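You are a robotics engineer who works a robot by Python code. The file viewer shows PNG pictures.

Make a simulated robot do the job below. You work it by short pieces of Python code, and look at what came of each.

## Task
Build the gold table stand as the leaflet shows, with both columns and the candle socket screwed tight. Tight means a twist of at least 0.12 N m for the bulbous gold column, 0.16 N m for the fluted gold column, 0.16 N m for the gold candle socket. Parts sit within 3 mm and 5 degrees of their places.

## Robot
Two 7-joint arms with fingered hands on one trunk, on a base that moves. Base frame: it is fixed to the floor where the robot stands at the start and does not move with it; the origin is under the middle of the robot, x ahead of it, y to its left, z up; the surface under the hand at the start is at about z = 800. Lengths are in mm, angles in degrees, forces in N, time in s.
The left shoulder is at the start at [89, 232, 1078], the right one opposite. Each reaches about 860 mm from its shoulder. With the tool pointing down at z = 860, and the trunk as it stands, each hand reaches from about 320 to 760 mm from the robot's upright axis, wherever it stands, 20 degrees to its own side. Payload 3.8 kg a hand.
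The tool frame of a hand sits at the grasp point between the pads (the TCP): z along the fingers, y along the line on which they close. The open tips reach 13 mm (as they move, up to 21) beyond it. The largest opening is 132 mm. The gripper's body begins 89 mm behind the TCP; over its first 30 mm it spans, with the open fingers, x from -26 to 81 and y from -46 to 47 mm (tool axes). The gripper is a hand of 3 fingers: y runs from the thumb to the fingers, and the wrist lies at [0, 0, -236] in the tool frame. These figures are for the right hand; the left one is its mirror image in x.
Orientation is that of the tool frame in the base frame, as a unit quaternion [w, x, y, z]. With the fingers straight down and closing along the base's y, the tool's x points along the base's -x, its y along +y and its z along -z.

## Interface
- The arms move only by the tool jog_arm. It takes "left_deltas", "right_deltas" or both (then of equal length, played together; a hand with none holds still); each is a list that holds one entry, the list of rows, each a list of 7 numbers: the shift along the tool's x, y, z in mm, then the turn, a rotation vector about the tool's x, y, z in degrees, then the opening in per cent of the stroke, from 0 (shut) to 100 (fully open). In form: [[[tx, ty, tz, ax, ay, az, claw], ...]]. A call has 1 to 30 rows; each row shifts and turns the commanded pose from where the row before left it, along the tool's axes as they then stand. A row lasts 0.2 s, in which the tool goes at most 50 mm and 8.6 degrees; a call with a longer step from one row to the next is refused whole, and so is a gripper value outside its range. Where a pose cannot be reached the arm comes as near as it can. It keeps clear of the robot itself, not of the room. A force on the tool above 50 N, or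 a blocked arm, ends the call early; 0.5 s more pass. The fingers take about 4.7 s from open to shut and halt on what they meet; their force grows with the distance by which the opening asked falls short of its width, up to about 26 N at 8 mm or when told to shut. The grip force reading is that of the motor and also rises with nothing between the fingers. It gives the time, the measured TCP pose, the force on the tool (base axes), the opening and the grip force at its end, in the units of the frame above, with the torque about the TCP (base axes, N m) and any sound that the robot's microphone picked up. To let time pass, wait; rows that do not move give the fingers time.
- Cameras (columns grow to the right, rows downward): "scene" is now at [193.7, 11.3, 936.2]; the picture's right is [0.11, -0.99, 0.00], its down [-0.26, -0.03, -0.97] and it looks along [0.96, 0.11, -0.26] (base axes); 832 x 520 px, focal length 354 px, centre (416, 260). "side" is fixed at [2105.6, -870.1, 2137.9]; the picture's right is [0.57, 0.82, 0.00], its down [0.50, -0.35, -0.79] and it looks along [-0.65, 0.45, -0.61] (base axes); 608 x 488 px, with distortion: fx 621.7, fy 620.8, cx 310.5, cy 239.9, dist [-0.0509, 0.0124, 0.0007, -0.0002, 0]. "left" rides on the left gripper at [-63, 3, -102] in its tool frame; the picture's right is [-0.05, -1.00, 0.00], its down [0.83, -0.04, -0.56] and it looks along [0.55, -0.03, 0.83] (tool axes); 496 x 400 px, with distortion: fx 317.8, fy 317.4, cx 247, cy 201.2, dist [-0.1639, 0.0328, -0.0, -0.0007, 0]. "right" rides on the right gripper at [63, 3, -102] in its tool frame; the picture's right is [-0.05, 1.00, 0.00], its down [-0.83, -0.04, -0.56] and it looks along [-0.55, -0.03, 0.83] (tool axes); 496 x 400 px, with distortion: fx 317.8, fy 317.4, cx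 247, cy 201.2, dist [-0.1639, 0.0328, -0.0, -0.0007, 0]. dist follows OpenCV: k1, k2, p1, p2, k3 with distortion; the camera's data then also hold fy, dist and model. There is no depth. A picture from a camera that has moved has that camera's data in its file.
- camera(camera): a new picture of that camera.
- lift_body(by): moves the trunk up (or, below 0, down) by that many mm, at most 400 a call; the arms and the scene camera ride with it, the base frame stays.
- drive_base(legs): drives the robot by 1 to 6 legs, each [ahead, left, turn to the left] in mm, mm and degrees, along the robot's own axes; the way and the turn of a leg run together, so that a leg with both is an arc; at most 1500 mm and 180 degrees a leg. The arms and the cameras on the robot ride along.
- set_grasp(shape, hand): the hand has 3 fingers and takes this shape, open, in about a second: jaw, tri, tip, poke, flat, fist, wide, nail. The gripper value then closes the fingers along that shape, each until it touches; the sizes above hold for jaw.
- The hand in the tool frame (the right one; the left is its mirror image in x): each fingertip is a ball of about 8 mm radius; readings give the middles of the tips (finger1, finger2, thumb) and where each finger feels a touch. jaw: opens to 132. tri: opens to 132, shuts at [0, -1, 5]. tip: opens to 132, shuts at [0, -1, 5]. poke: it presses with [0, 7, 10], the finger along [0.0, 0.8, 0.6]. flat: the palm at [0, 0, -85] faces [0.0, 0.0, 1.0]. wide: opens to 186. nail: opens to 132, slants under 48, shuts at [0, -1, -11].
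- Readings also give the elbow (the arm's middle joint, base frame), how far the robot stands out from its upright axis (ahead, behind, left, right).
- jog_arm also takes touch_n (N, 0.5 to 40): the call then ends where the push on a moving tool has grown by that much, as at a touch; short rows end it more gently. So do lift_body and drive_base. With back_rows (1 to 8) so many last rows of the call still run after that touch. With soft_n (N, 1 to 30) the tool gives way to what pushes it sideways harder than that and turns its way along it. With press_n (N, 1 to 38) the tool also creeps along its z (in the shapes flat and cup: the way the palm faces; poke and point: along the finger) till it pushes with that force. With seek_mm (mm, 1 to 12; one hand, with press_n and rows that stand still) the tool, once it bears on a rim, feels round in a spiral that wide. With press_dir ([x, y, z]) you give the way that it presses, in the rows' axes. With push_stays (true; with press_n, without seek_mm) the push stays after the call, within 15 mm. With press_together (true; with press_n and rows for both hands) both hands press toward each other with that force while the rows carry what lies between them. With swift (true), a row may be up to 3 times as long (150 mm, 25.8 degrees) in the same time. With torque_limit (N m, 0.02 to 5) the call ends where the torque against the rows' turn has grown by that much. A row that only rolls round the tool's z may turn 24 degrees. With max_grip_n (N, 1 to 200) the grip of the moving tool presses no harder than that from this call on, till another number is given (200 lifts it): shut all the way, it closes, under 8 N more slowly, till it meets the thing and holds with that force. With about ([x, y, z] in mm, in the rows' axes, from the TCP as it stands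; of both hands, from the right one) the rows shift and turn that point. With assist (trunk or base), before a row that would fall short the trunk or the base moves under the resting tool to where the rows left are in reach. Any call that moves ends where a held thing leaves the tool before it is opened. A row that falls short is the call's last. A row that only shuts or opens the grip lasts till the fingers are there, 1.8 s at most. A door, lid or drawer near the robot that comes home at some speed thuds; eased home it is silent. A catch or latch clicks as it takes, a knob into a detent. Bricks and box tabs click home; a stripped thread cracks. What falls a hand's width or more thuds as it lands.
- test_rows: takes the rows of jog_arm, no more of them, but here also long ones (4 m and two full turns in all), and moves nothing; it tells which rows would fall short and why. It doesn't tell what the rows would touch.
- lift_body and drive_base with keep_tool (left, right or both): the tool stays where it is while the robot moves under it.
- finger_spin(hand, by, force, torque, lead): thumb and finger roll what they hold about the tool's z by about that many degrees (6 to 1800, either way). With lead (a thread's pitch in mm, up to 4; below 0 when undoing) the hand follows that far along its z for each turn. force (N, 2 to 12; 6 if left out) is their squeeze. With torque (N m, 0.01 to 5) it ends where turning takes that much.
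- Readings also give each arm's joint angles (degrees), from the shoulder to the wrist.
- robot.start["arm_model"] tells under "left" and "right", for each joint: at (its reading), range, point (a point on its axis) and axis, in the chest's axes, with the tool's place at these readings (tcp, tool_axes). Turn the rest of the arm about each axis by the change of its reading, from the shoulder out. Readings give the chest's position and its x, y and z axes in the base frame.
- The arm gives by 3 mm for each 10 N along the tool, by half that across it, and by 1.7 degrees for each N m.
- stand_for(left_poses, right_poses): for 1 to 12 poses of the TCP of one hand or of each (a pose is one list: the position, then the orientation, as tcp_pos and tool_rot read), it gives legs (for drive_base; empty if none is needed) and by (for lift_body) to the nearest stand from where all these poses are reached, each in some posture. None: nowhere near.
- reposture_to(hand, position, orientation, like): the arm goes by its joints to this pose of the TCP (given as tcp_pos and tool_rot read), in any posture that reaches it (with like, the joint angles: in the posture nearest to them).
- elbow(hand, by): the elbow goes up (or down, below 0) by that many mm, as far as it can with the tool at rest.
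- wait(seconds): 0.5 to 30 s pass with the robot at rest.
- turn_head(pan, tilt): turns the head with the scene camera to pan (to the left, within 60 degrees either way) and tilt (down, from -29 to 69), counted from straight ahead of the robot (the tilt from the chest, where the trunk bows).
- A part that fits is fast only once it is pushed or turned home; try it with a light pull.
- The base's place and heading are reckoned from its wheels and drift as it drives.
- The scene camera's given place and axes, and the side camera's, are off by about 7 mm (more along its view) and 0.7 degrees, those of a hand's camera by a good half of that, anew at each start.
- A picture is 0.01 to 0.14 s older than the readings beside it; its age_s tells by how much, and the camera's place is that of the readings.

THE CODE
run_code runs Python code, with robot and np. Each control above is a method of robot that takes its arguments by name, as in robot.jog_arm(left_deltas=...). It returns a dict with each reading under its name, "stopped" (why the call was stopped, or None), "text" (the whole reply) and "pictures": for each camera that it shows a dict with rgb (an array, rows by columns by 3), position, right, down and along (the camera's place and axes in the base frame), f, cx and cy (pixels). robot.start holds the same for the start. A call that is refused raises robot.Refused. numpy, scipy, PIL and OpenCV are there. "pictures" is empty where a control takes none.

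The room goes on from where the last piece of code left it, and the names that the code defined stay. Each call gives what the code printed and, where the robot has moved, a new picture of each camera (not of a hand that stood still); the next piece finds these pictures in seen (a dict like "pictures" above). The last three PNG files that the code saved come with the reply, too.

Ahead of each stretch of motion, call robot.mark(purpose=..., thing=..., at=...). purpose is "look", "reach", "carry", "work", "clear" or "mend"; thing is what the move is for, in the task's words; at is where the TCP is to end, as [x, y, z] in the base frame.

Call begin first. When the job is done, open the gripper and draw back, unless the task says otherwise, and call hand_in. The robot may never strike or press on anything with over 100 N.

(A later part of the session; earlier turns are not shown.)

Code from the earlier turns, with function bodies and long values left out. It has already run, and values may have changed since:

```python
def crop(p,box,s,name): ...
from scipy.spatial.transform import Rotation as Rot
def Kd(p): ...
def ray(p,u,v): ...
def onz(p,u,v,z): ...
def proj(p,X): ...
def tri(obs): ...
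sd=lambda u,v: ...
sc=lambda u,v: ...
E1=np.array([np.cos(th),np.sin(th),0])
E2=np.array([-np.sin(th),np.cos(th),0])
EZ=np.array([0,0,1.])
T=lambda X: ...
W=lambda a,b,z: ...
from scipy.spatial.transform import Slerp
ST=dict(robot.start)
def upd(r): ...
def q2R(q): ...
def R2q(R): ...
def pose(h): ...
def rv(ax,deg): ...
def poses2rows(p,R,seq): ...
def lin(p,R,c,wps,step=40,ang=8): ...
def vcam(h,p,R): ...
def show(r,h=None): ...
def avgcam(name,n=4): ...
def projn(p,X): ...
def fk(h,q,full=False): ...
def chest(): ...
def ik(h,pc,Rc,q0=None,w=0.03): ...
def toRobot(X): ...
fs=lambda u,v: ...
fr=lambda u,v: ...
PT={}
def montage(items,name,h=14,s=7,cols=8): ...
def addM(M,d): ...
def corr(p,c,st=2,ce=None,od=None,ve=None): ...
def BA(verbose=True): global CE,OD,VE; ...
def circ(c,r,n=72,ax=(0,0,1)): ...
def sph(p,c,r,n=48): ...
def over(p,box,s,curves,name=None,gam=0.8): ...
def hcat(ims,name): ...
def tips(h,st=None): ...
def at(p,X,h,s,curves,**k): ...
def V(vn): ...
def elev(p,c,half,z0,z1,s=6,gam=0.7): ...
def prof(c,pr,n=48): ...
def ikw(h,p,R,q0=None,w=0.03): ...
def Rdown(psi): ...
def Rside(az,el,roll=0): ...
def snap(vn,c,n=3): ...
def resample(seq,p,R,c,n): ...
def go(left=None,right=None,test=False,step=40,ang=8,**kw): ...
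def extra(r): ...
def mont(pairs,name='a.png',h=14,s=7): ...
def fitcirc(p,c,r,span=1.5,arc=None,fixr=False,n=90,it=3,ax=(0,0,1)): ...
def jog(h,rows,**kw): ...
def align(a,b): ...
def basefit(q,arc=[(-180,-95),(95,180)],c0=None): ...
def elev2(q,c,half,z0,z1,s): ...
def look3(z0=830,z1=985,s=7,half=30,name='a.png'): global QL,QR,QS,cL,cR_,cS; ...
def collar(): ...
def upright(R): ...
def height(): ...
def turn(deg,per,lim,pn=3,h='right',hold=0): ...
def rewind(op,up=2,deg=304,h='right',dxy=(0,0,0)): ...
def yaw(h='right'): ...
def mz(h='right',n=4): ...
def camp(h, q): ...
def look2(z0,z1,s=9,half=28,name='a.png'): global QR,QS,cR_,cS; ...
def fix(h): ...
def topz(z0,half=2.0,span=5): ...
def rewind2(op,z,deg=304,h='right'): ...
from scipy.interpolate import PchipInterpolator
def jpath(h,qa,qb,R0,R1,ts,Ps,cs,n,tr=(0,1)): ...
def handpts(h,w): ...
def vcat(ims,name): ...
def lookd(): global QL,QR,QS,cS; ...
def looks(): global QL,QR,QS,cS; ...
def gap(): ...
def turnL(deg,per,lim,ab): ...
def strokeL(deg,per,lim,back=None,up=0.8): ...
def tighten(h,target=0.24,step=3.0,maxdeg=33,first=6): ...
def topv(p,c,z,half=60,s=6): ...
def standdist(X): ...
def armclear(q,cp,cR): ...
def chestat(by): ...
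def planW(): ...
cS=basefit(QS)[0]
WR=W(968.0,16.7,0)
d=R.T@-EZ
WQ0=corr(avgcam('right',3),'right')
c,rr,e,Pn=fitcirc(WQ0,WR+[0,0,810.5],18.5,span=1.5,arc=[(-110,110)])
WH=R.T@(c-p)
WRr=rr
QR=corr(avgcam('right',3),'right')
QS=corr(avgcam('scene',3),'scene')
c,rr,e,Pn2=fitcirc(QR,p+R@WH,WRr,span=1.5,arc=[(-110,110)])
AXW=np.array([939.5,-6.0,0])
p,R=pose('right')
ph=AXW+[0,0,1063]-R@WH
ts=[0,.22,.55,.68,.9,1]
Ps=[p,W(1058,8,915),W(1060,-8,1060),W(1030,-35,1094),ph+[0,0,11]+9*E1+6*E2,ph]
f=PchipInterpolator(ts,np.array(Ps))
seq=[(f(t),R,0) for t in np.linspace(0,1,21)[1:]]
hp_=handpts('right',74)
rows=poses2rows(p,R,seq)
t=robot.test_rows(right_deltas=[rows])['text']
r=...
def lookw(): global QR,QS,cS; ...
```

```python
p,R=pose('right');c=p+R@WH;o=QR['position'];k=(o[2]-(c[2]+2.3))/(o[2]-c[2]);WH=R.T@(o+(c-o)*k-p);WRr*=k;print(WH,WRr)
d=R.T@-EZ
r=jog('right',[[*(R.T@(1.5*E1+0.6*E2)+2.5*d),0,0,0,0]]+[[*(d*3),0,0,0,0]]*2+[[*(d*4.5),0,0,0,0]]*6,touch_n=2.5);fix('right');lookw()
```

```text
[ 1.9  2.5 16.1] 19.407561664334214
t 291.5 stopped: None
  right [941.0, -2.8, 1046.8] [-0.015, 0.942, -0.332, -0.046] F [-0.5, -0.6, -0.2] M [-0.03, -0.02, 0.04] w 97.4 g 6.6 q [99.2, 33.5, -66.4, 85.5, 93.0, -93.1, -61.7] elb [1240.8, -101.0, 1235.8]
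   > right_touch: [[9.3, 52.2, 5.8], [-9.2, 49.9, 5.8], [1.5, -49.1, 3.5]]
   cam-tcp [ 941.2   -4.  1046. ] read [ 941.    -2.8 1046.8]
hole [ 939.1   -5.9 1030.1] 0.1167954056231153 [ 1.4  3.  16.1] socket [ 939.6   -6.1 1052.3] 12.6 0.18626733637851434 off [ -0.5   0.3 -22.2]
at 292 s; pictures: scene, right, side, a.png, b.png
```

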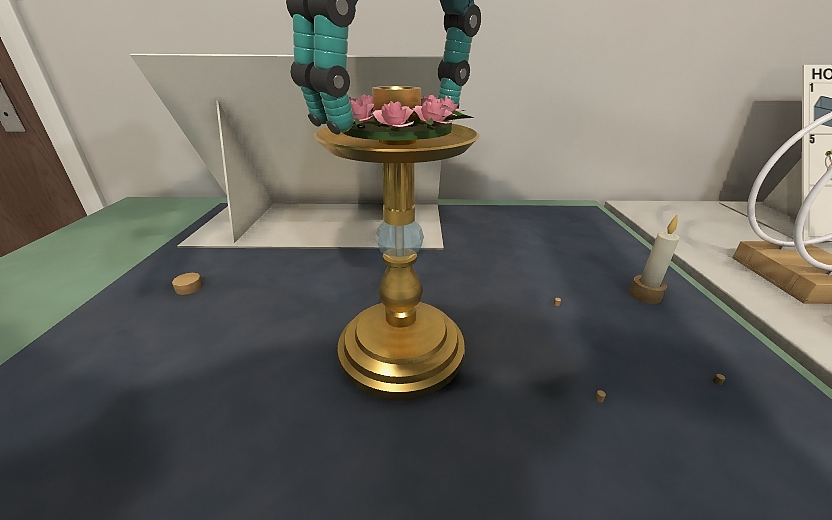

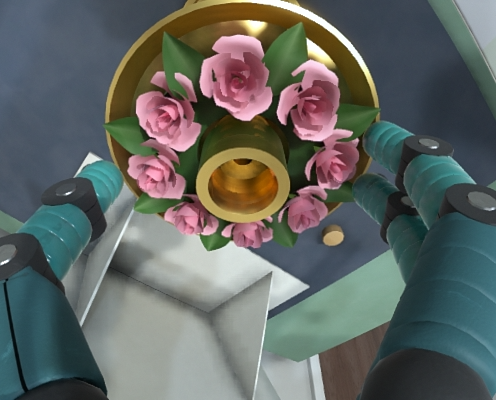

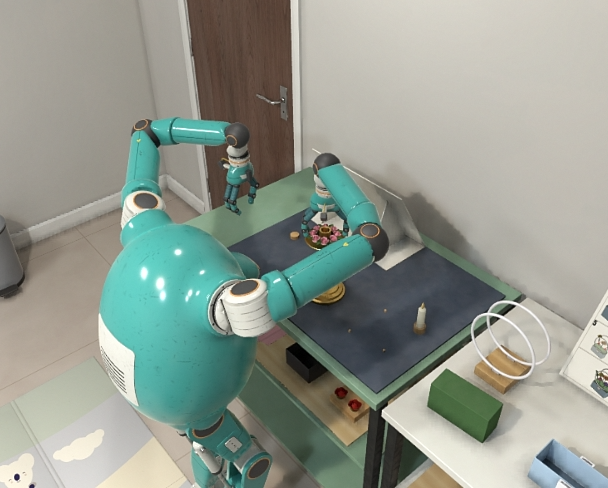

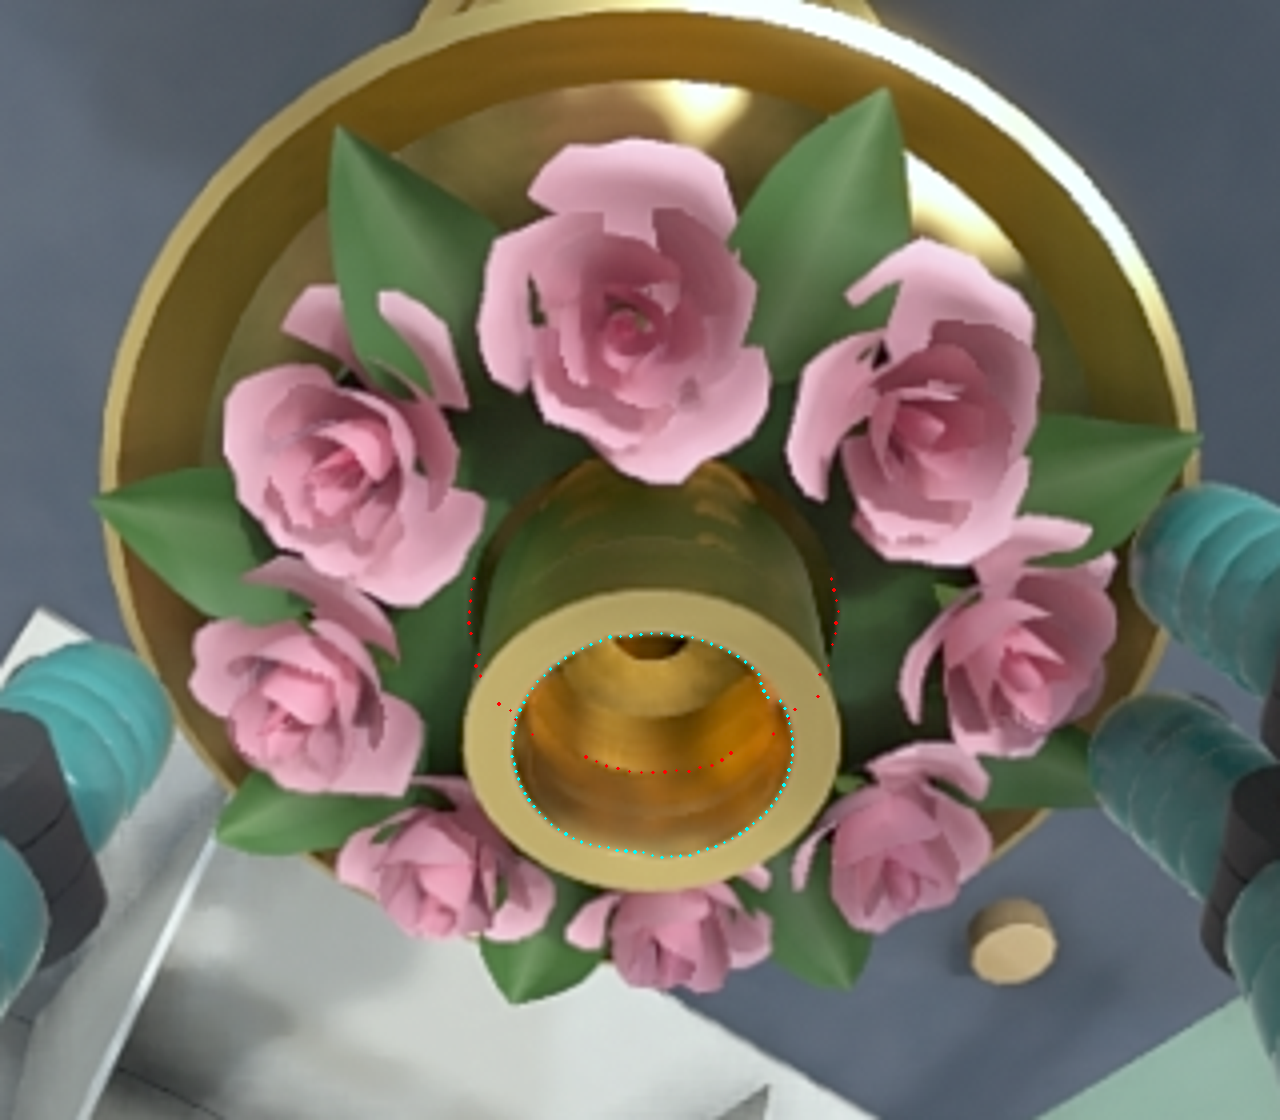

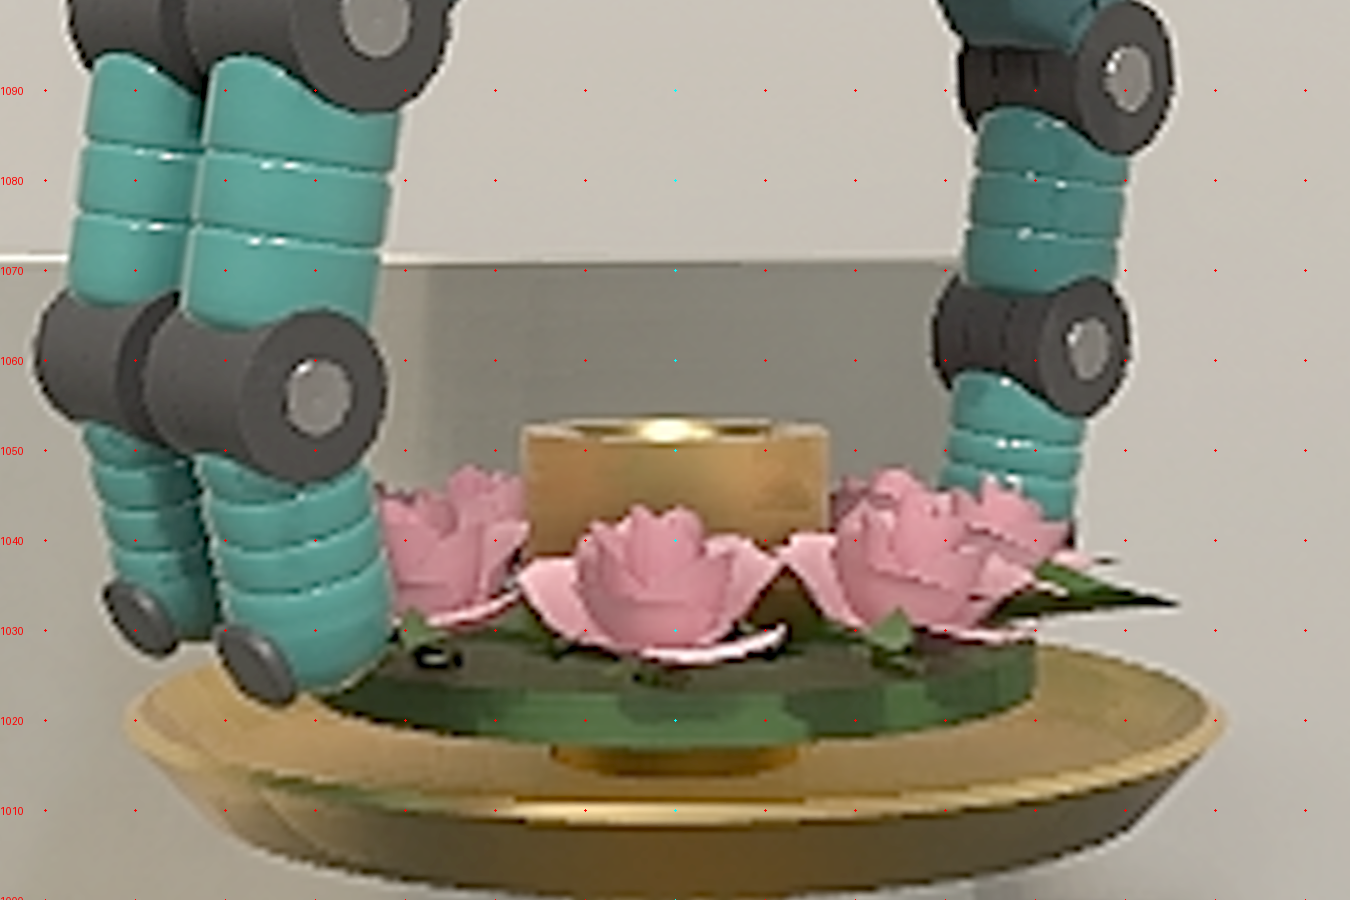

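```python
p,R=pose('right');d=R.T@(-EZ+0.03*E1)
r=jog('right',[[*(d*1.4),0,0,0,0]]*6,touch_n=1.8);fix('right')
robot.mark(purpose='clear',thing='rose wreath',at=(AXW+[0,0,1085]).tolist())
r=jog('right',[[0,0,0,0,0,0,80]]);fix('right');p,R=pose('right')
QW=corr(avgcam('right',3),'right')
Rg=Rdown(-85);pc=np.r_[PT['flame'][:2],945]
w=[(p+[0,0,18],R,82,9),(p+[0,0,42],R,82,24),(p+[0,0,50]+45*E1+10*E2,R,74,25),(W(1120,-55,1065),Rdown(-65),55,30),(pc+[0,0,50]-22*E1-8*E2,Rdown(-80),38,28),(pc,Rg,30,20)]
robot.mark(purpose='reach',thing='candle',at=np.r_[pc[:2],875].tolist())
r=go(right=w);fix('right');p,R=pose('right')
QR=corr(avgcam('right',3),'right');QS=corr(avgcam('scene',3),'scene');cS=basefit(QS)[0];QL=corr(avgcam('left',3),'left')
c,rr,e,Pn=fitcirc(QR,np.r_[pc[:2],891.5],10.7,span=2.5);print(c,rr,e,R.T@(c-p))
c2=fitcirc(QW,AXW+[0,0,1052.3],12.6,span=2.5,fixr=True)[0]
hcat([at(QR,c,60,6,[Pn]),topv(QW,c2,1029,65,6)],'a.png');elev(QS,cS,75,1000,1065,9).save('b.png')
```

```text
t 293.7 stopped: stopped in row 6 (right hand): the force on the tool changed by as much as was asked; the commanded pose now lies on the row's line, as far along as the tool got
  right [940.0, -3.7, 1037.2] [-0.013, 0.942, -0.332, -0.045] F [-0.3, -0.3, 1.5] M [-0.03, 0.06, -0.03] w 96.9 g 6.0 q [98.4, 33.3, -66.7, 85.7, 92.4, -92.5, -61.6] elb [1243.7, -97.8, 1232.2]
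   > right_touch: [[9.9, 54.2, 8.0], [-9.0, 50.2, 5.2], [1.1, -50.2, 3.9]]
   > stopped in row 6 (right hand): the force on the tool changed by as much as was asked; the commanded pose now lies on the row's line, as far along as the tool got
   cam-tcp [ 940.7   -4.2 1037.9] read [ 940.    -3.7 1037.2]
t 294.6 stopped: None
  right [940.4, -3.3, 1037.6] [-0.014, 0.942, -0.332, -0.045] F [0.0, 1.2, -0.1] M [-0.01, -0.01, 0.03] w 103.3 g 0.0 q [98.5, 33.3, -66.7, 85.5, 92.3, -92.5, -61.7] elb [1243.7, -97.8, 1232.2]
   > left_mean force: [-0.08, 0.1, 0.08]
   > right_mean force: [-0.27, 0.16, -0.14]
   cam-tcp [ 940.6   -3.3 1038.3] read [ 940.4   -3.3 1037.6]
t 298.7 stopped: None
  right [1237.6, 125.3, 947.3] [0.0, 1.0, 0.006, 0.001] F [-0.1, 1.0, 0.6] M [0.03, -0.01, -0.01] w 38.9 g 0.0 q [81.9, 56.1, -67.2, 68.8, 89.0, -89.3, -144.8] elb [1387.6, -133.8, 1187.7]
   cam-tcp [1237.7  125.2  948.7] read [1237.6  125.3  947.3]
[1235.6  124.7  891.5] 11.00246916271033 0.07999518237657277 [-2.2  0.5 56.8]
at 299 s; pictures: scene, right, side, a.png, b.png
```

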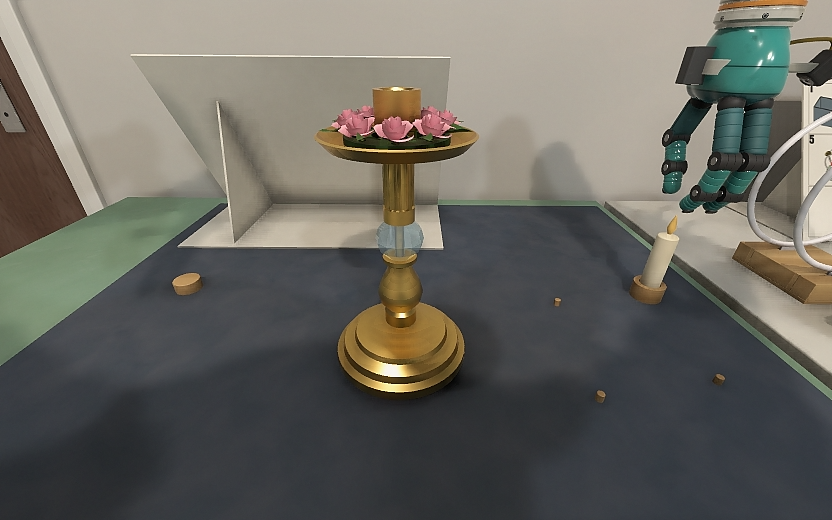

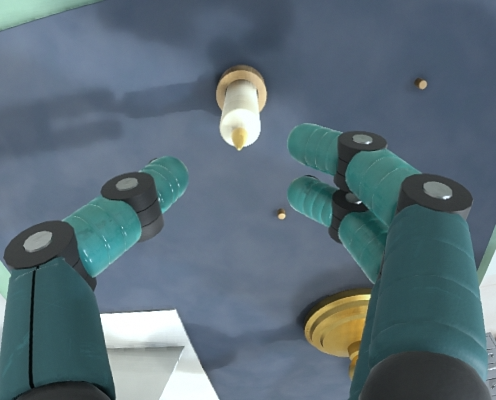

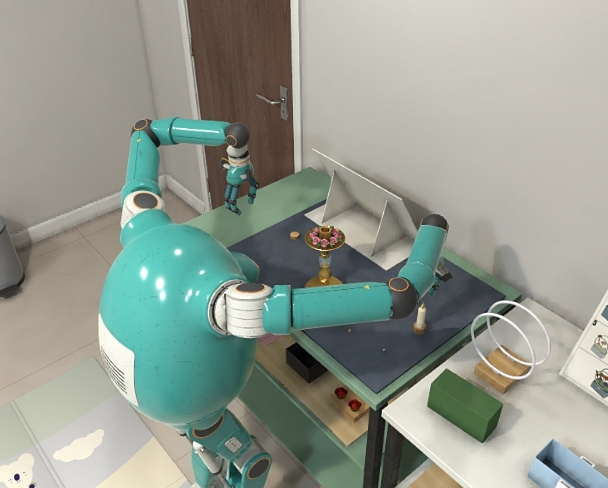

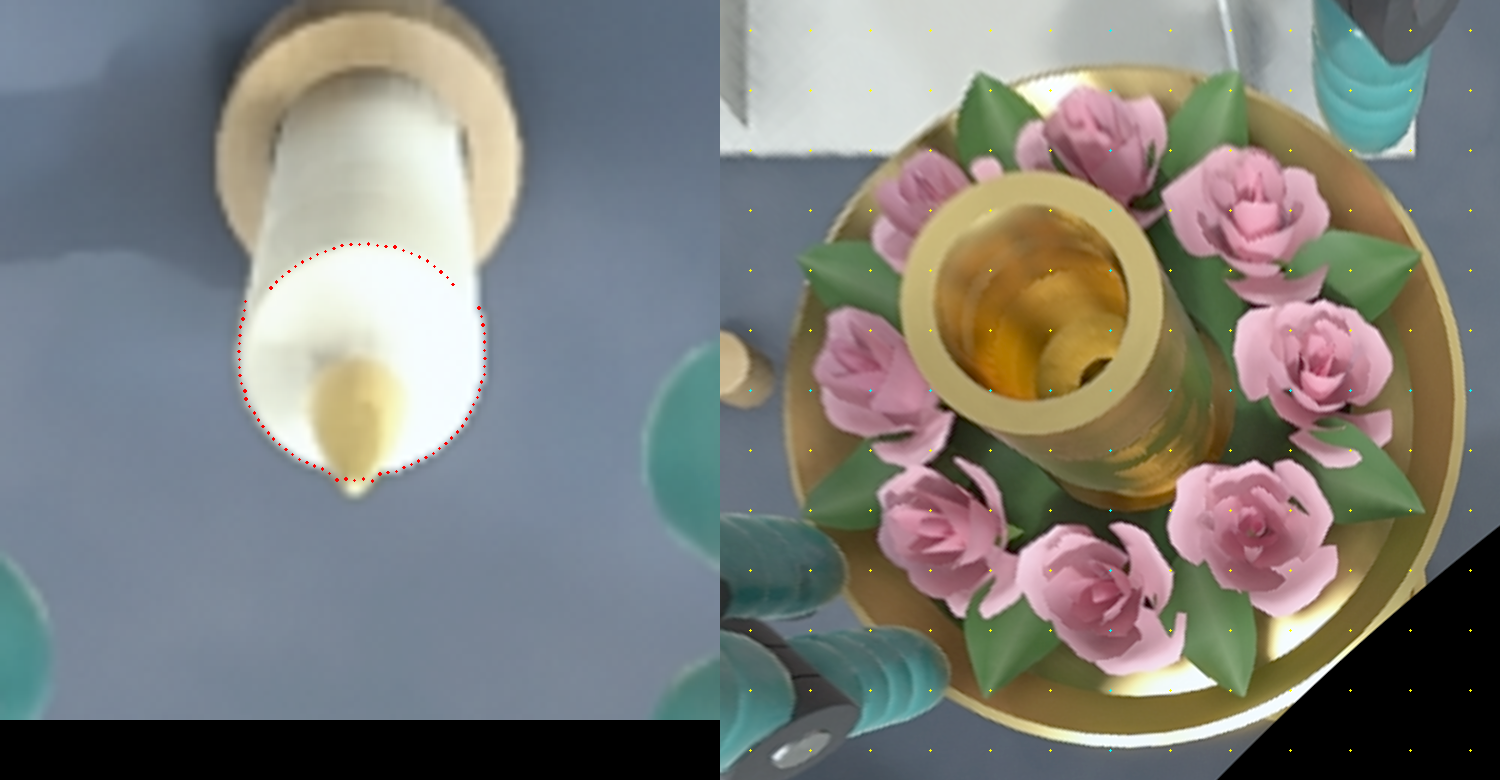

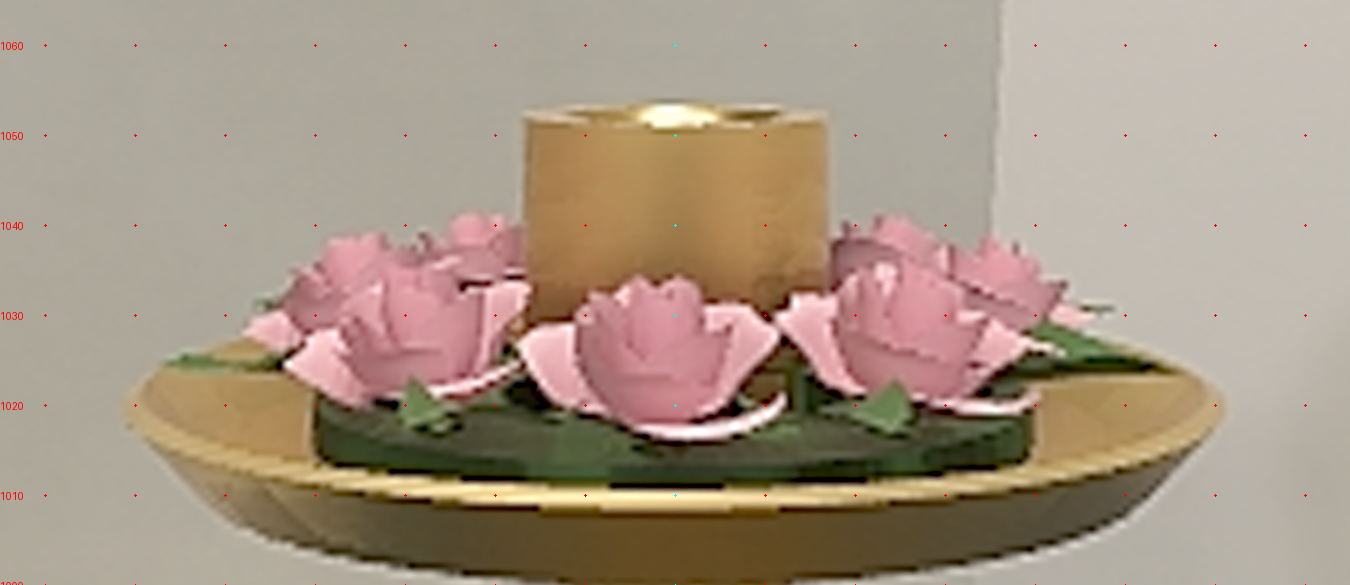

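```python
r=jog('right',[[-2.2,-1.2,28,0,0,0,30],[0,0,28,0,0,0,28],[0,0,12,0,0,0,26],[0,0,5,0,0,0,23],[0]*7],max_grip_n=9);print(r['right_fingertips']);fix('right');p,R=pose('right')
QR=corr(avgcam('right',3),'right');QS=corr(avgcam('scene',3),'scene')
c,rr,e,Pn=fitcirc(QR,[1235.6,124.7,891.5],11,span=2.5);print(c,rr,e,R.T@(c-p));CT=R.T@(c-p);CF=R.T@(np.array([1235.9,125,806.4])-p);print(CF)
hcat([at(QR,c-[0,0,15],85,5,[Pn]),elev(QS,c,30,795,930,6)],'a.png')
```

```text
t 301.1 stopped: None
  right [1236.8, 128.0, 874.4] [-0.001, 1.0, 0.006, 0.001] F [-0.5, -0.2, 0.1] M [0.0, -0.01, 0.01] w 13.9 g 6.1 q [75.8, 52.2, -68.1, 65.5, 85.2, -82.7, -146.0] elb [1379.4, -134.9, 1150.8]
   > right_touch: [[7.6, 11.1, 4.8], [-8.0, 9.1, 5.3], [0.1, -7.9, 4.2]]
[[12.0, 16.2, 4.5], [-11.8, 14.5, 5.1], [-0.2, -15.1, 4.2]]
   cam-tcp [1236.9  126.6  872.2] read [1236.8  128.   874.4]
[1237.2  123.4  891.5] 10.988601198285807 0.14400641051590313 [  0.4   3.6 -18.7]
[-1.1  2.1 66.4]
at 301 s; pictures: scene, right, side, a.png
```

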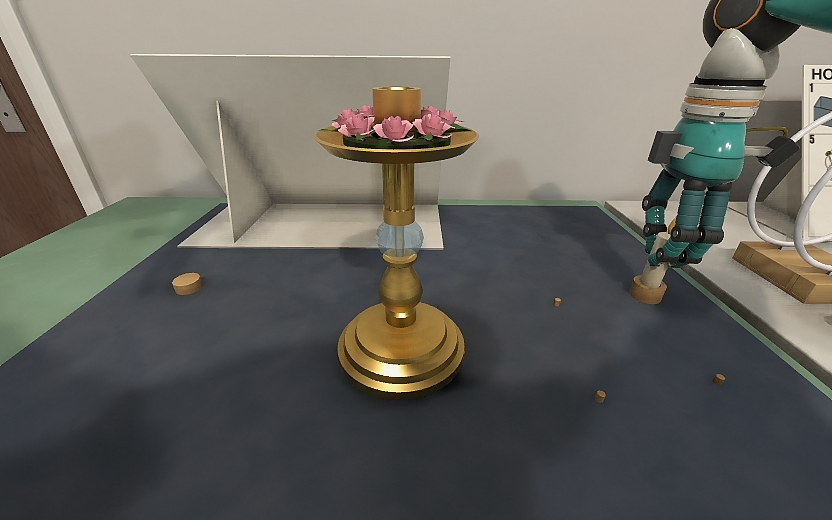

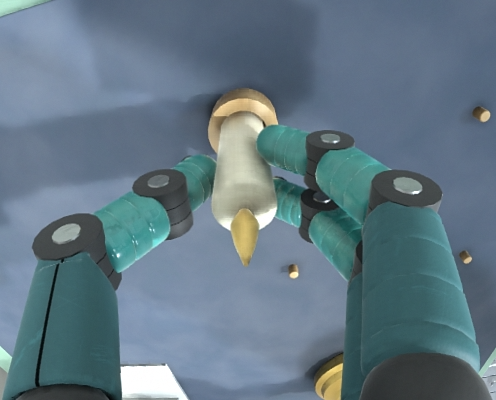

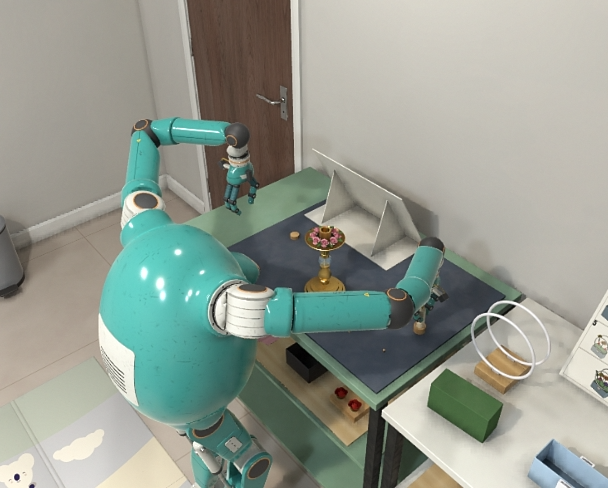

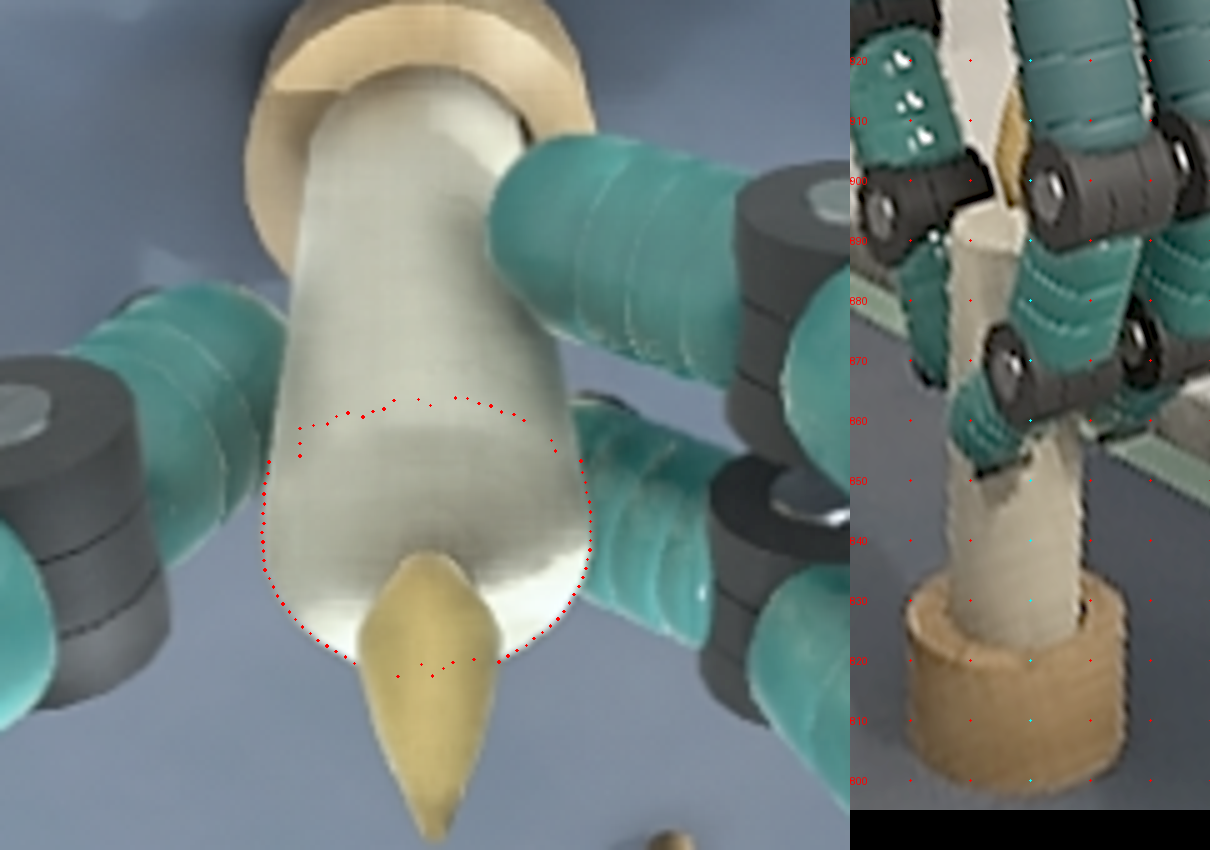

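```python
robot.mark(purpose='carry',thing='candle',at=(AXW+[0,0,1100]).tolist())
r=jog('right',[[0,0,-6,0,0,0,0]]*4+[[0,0,-14,0,0,0,0]]);print(r['right_fingertips']);fix('right');p,R=pose('right')
QR=corr(avgcam('right',3),'right');QS=corr(avgcam('scene',3),'scene')
c,rr,e,Pn=fitcirc(QR,p+R@CT,11,span=2,arc=[(-100,-25),(25,100)],fixr=True);print(c,rr,e,R.T@(c-p))
hcat([at(QR,c-[0,0,15],85,5,[Pn,circ(p+R@CF,11)]),elev(QS,c,30,795,960,6),elev(QR,c,30,795,960,6)],'a.png')
```

```text
t 302.5 stopped: None
  right [1236.3, 125.3, 912.4] [-0.001, 1.0, 0.006, 0.001] F [0.3, -0.6, -0.6] M [-0.02, 0.0, 0.03] w 13.9 g 6.5 q [78.3, 54.2, -66.7, 67.8, 86.4, -86.4, -145.0] elb [1383.8, -133.7, 1166.0]
   > right_touch: [[7.4, 10.8, 4.6], [-7.4, 9.9, 5.1], [-0.1, -7.6, 4.1]]
[[12.0, 16.2, 4.5], [-11.8, 14.5, 5.1], [-0.2, -15.1, 4.2]]
   cam-tcp [1235.6  125.   910.8] read [1236.3  125.3  912.4]
[1235.7  121.8  929.9] 11 0.08808387512788851 [ -0.1   3.2 -18.7]
at 303 s; pictures: scene, right, side, a.png
```

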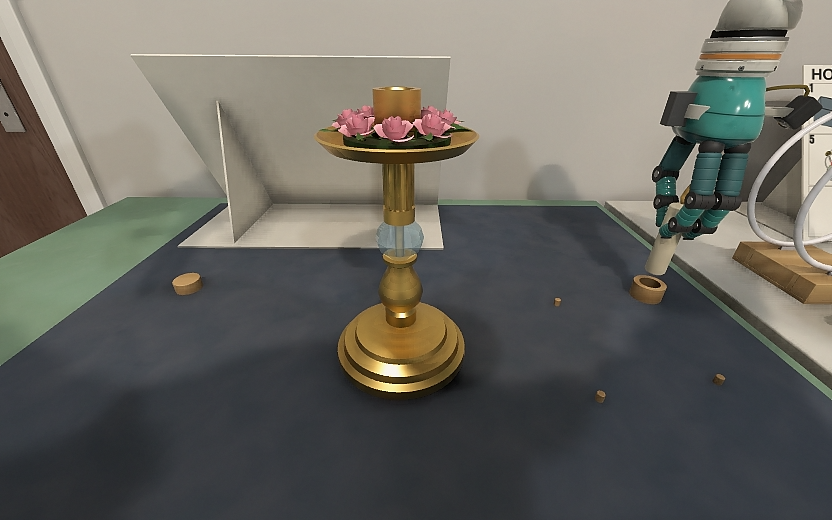

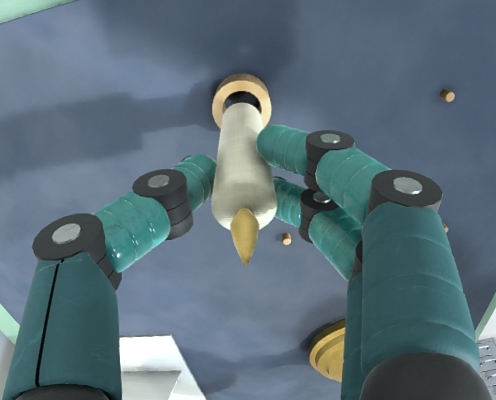

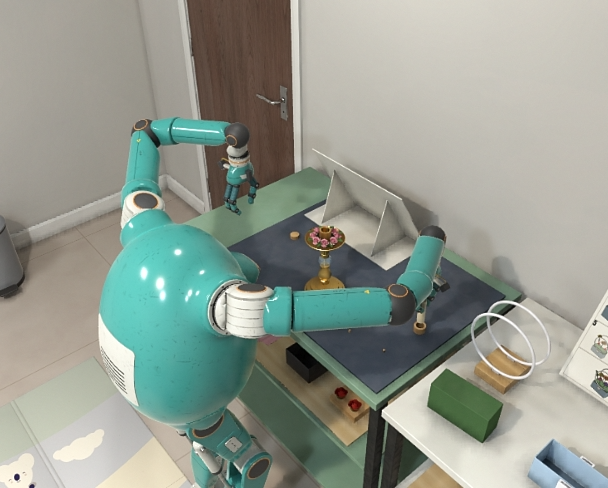

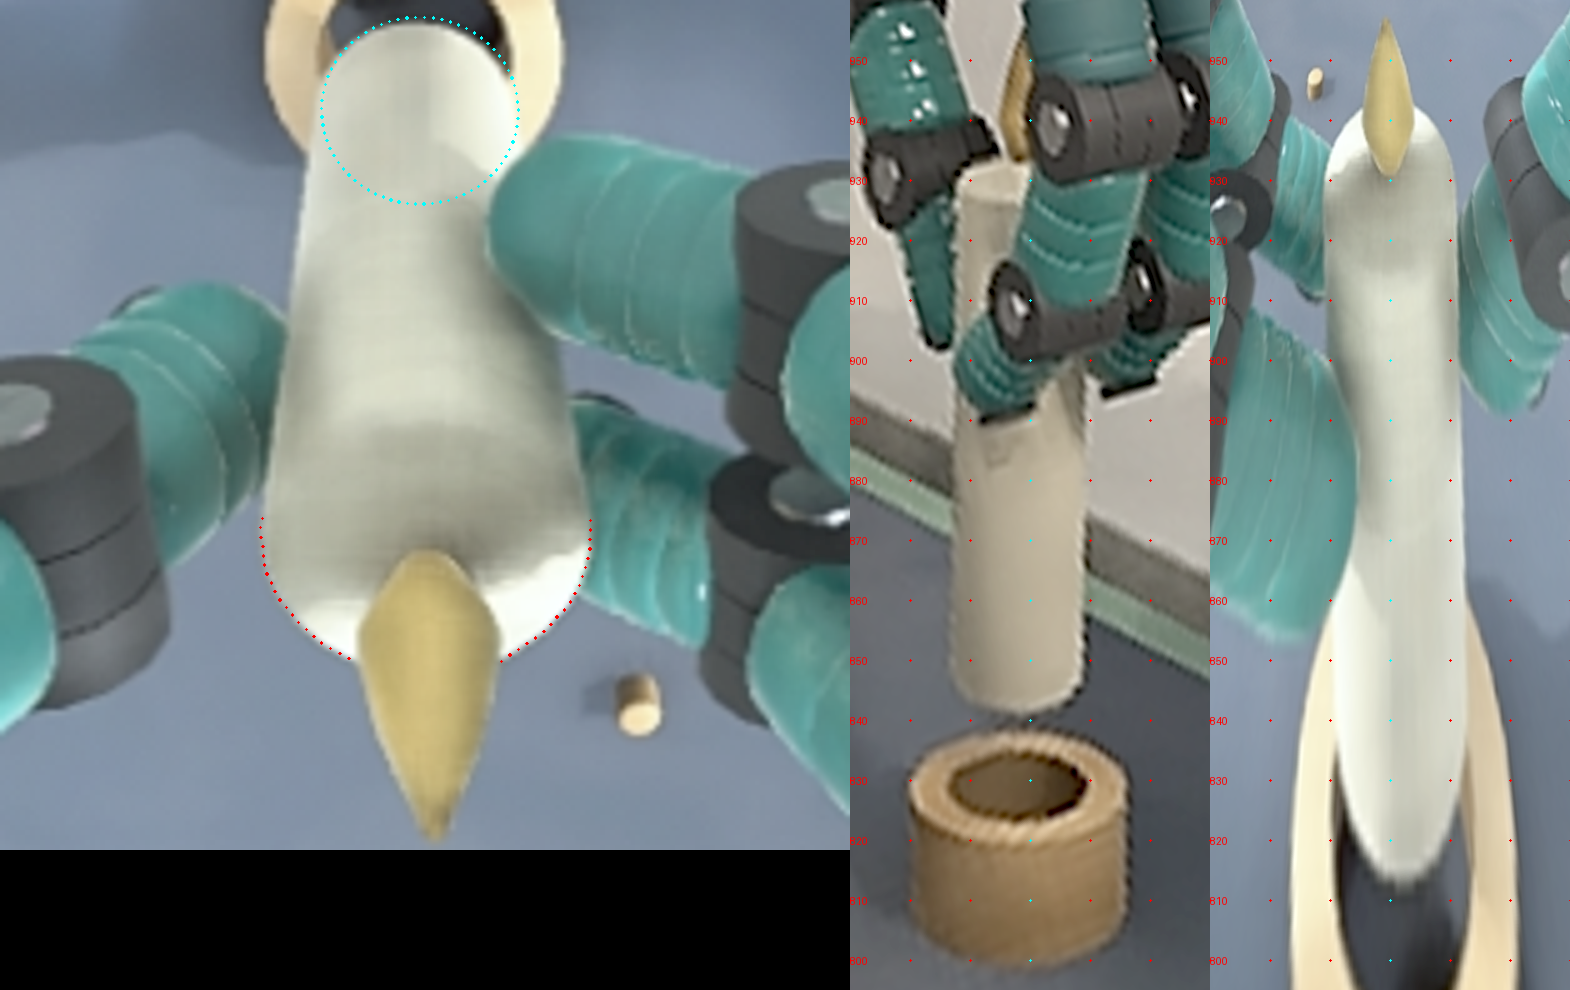

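```python
AXW=np.array([939.7,-5.8,0])
CF=np.array([-1.4,1.7,66.4]);CT=np.array([0.1,3.3,-18.7]);axT=(CF-CT)/np.linalg.norm(CF-CT)
p,R=pose('right');Rg=Rdown(-88);Rg=align(Rg@axT,-EZ)@Rg;ph=AXW+[0,0,1059.5]-Rg@CF
ts=[0,.5,.75,.92,1];f=PchipInterpolator(ts,np.array([p,W(1110,-55,1110),W(1000,-88,1142),ph+[0,0,9]+5*E1,ph]));N=18
sl_=Slerp([0,1],Rot.from_matrix([R,Rg]));seq=[(f(t),sl_(t).as_matrix(),0) for t in np.linspace(0,1,N+1)[1:]]
print([round(standdist(circ(q+Rq@CF,11)).min()) for q,Rq,_ in seq])
rows=poses2rows(p,R,seq);t=robot.test_rows(right_deltas=[rows])['text'];print(t,np.linalg.norm(np.array(rows)[:,:3],axis=1).max())
if t.startswith('every'):
    r=jog('right',rows);fix('right')
def lookc():
    global QR,QS,cS,cd
    p,R=pose('right');QR=corr(avgcam('right',3),'right');QS=corr(avgcam('scene',3),'scene');cS=basefit(QS)[0]
    cd,rd,ed,Pn=fitcirc(QR,AXW+[0,0,1052.3],17,span=2.5,fixr=True,arc=[(-180,-70),(70,180)]);print('socket',cd,ed,'foot',p+R@CF)
    hcat([elev(QS,cS,28,1010,1115,9),elev(QR,cd,28,1010,1115,9),at(QR,cd,45,6,[Pn])],'a.png')
lookc()
```

```text
[244, 242, 231, 209, 188, 169, 150, 131, 113, 94, 74, 59, 53, 36, 21, 17, 13, 6]
every row is in reach
right fingertips at the last pose, as now bent (base frame): [[954.0, -19.0, 1121.0], [930.0, -20.0, 1120.0], [939.0, 11.0, 1121.0]] 32.67579293845398
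t 306.6 stopped: None
  right [939.5, -4.1, 1125.6] [0.007, 0.999, 0.04, 0.008] F [0.1, 0.0, -0.4] M [-0.02, 0.03, -0.01] w 13.9 g 6.8 q [111.4, 30.2, -69.7, 71.2, 104.5, -102.1, -111.2] elb [1208.4, -113.1, 1297.6]
   > right_touch: [[7.9, 10.7, 4.6], [-7.9, 9.8, 4.6], [0.5, -8.4, 3.4]]
   cam-tcp [ 941.2   -4.5 1125.9] read [ 939.5   -4.1 1125.6]
socket [ 940.1   -6.3 1052.3] 0.08767835903853793 foot [ 940.5   -7.1 1059.4]
at 307 s; pictures: scene, right, side, a.png
```

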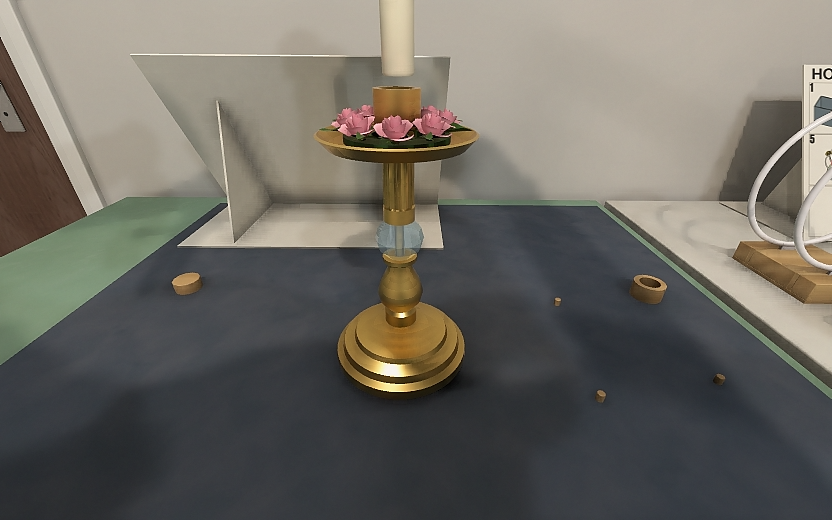

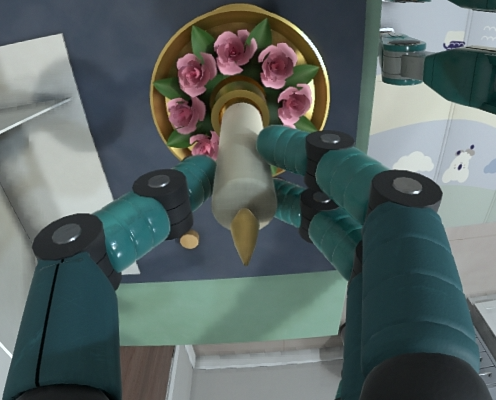

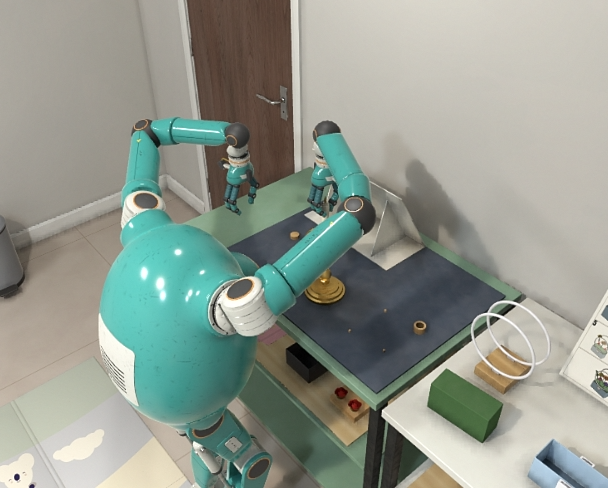

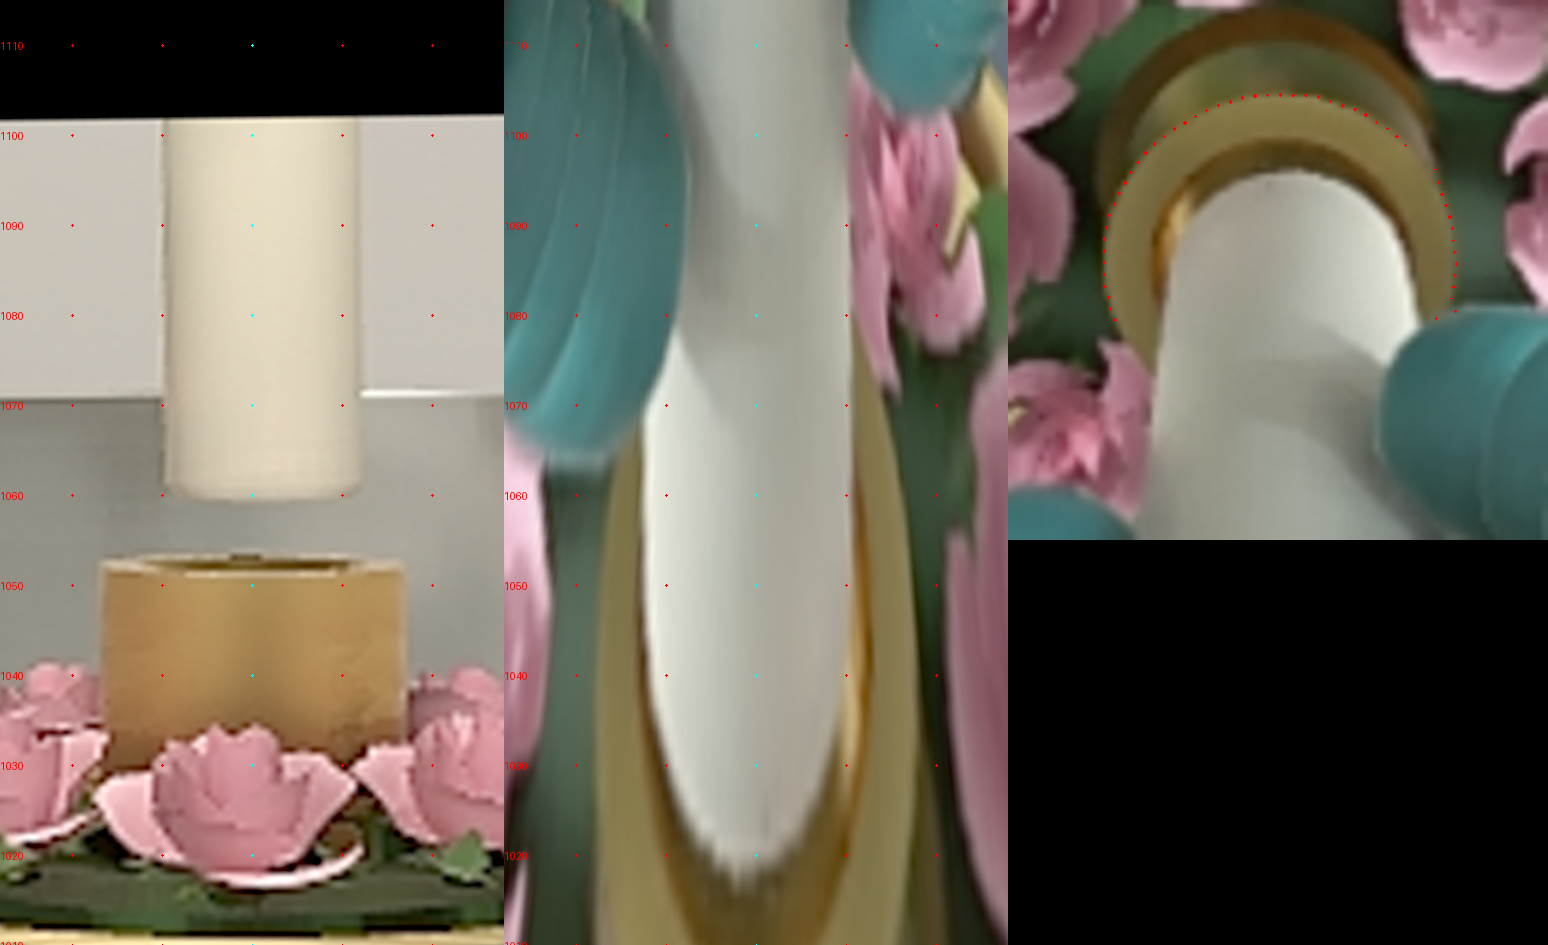

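```python
p,R=pose('right');d=R.T@-EZ
r=jog('right',[[*(R.T@(-1.0*E1+0.9*E2)+3*d),0,0,0,0]]+[[*(d*2.5),0,0,0,0]]*7+[[*(d*1.5),0,0,0,0]]*9,touch_n=3);fix('right');lookc()
```

```text
t 310.4 stopped: stopped in row 17 (right hand): the force on the tool changed by as much as was asked; the commanded pose now lies on the row's line, as far along as the tool got
  right [939.3, -3.0, 1096.8] [0.007, 0.999, 0.04, 0.008] F [-0.3, -0.1, 0.9] M [0.02, 0.03, -0.02] w 13.8 g 7.6 q [109.1, 30.2, -71.6, 73.4, 103.4, -98.9, -110.4] elb [1212.1, -107.9, 1285.3]
   > right_touch: [[9.4, 9.7, 4.8], [-7.4, 10.2, 4.1], [-0.6, -9.1, 4.0]]
   > stopped in row 17 (right hand): the force on the tool changed by as much as was asked; the commanded pose now lies on the row's line, as far along as the tool got
   cam-tcp [ 939.5   -3.7 1095.4] read [ 939.3   -3.  1096.8]
socket [ 939.3   -6.5 1052.3] 0.06381274440760976 foot [ 939.2   -6.2 1029.4]
at 310 s; pictures: scene, right, side, a.png
```

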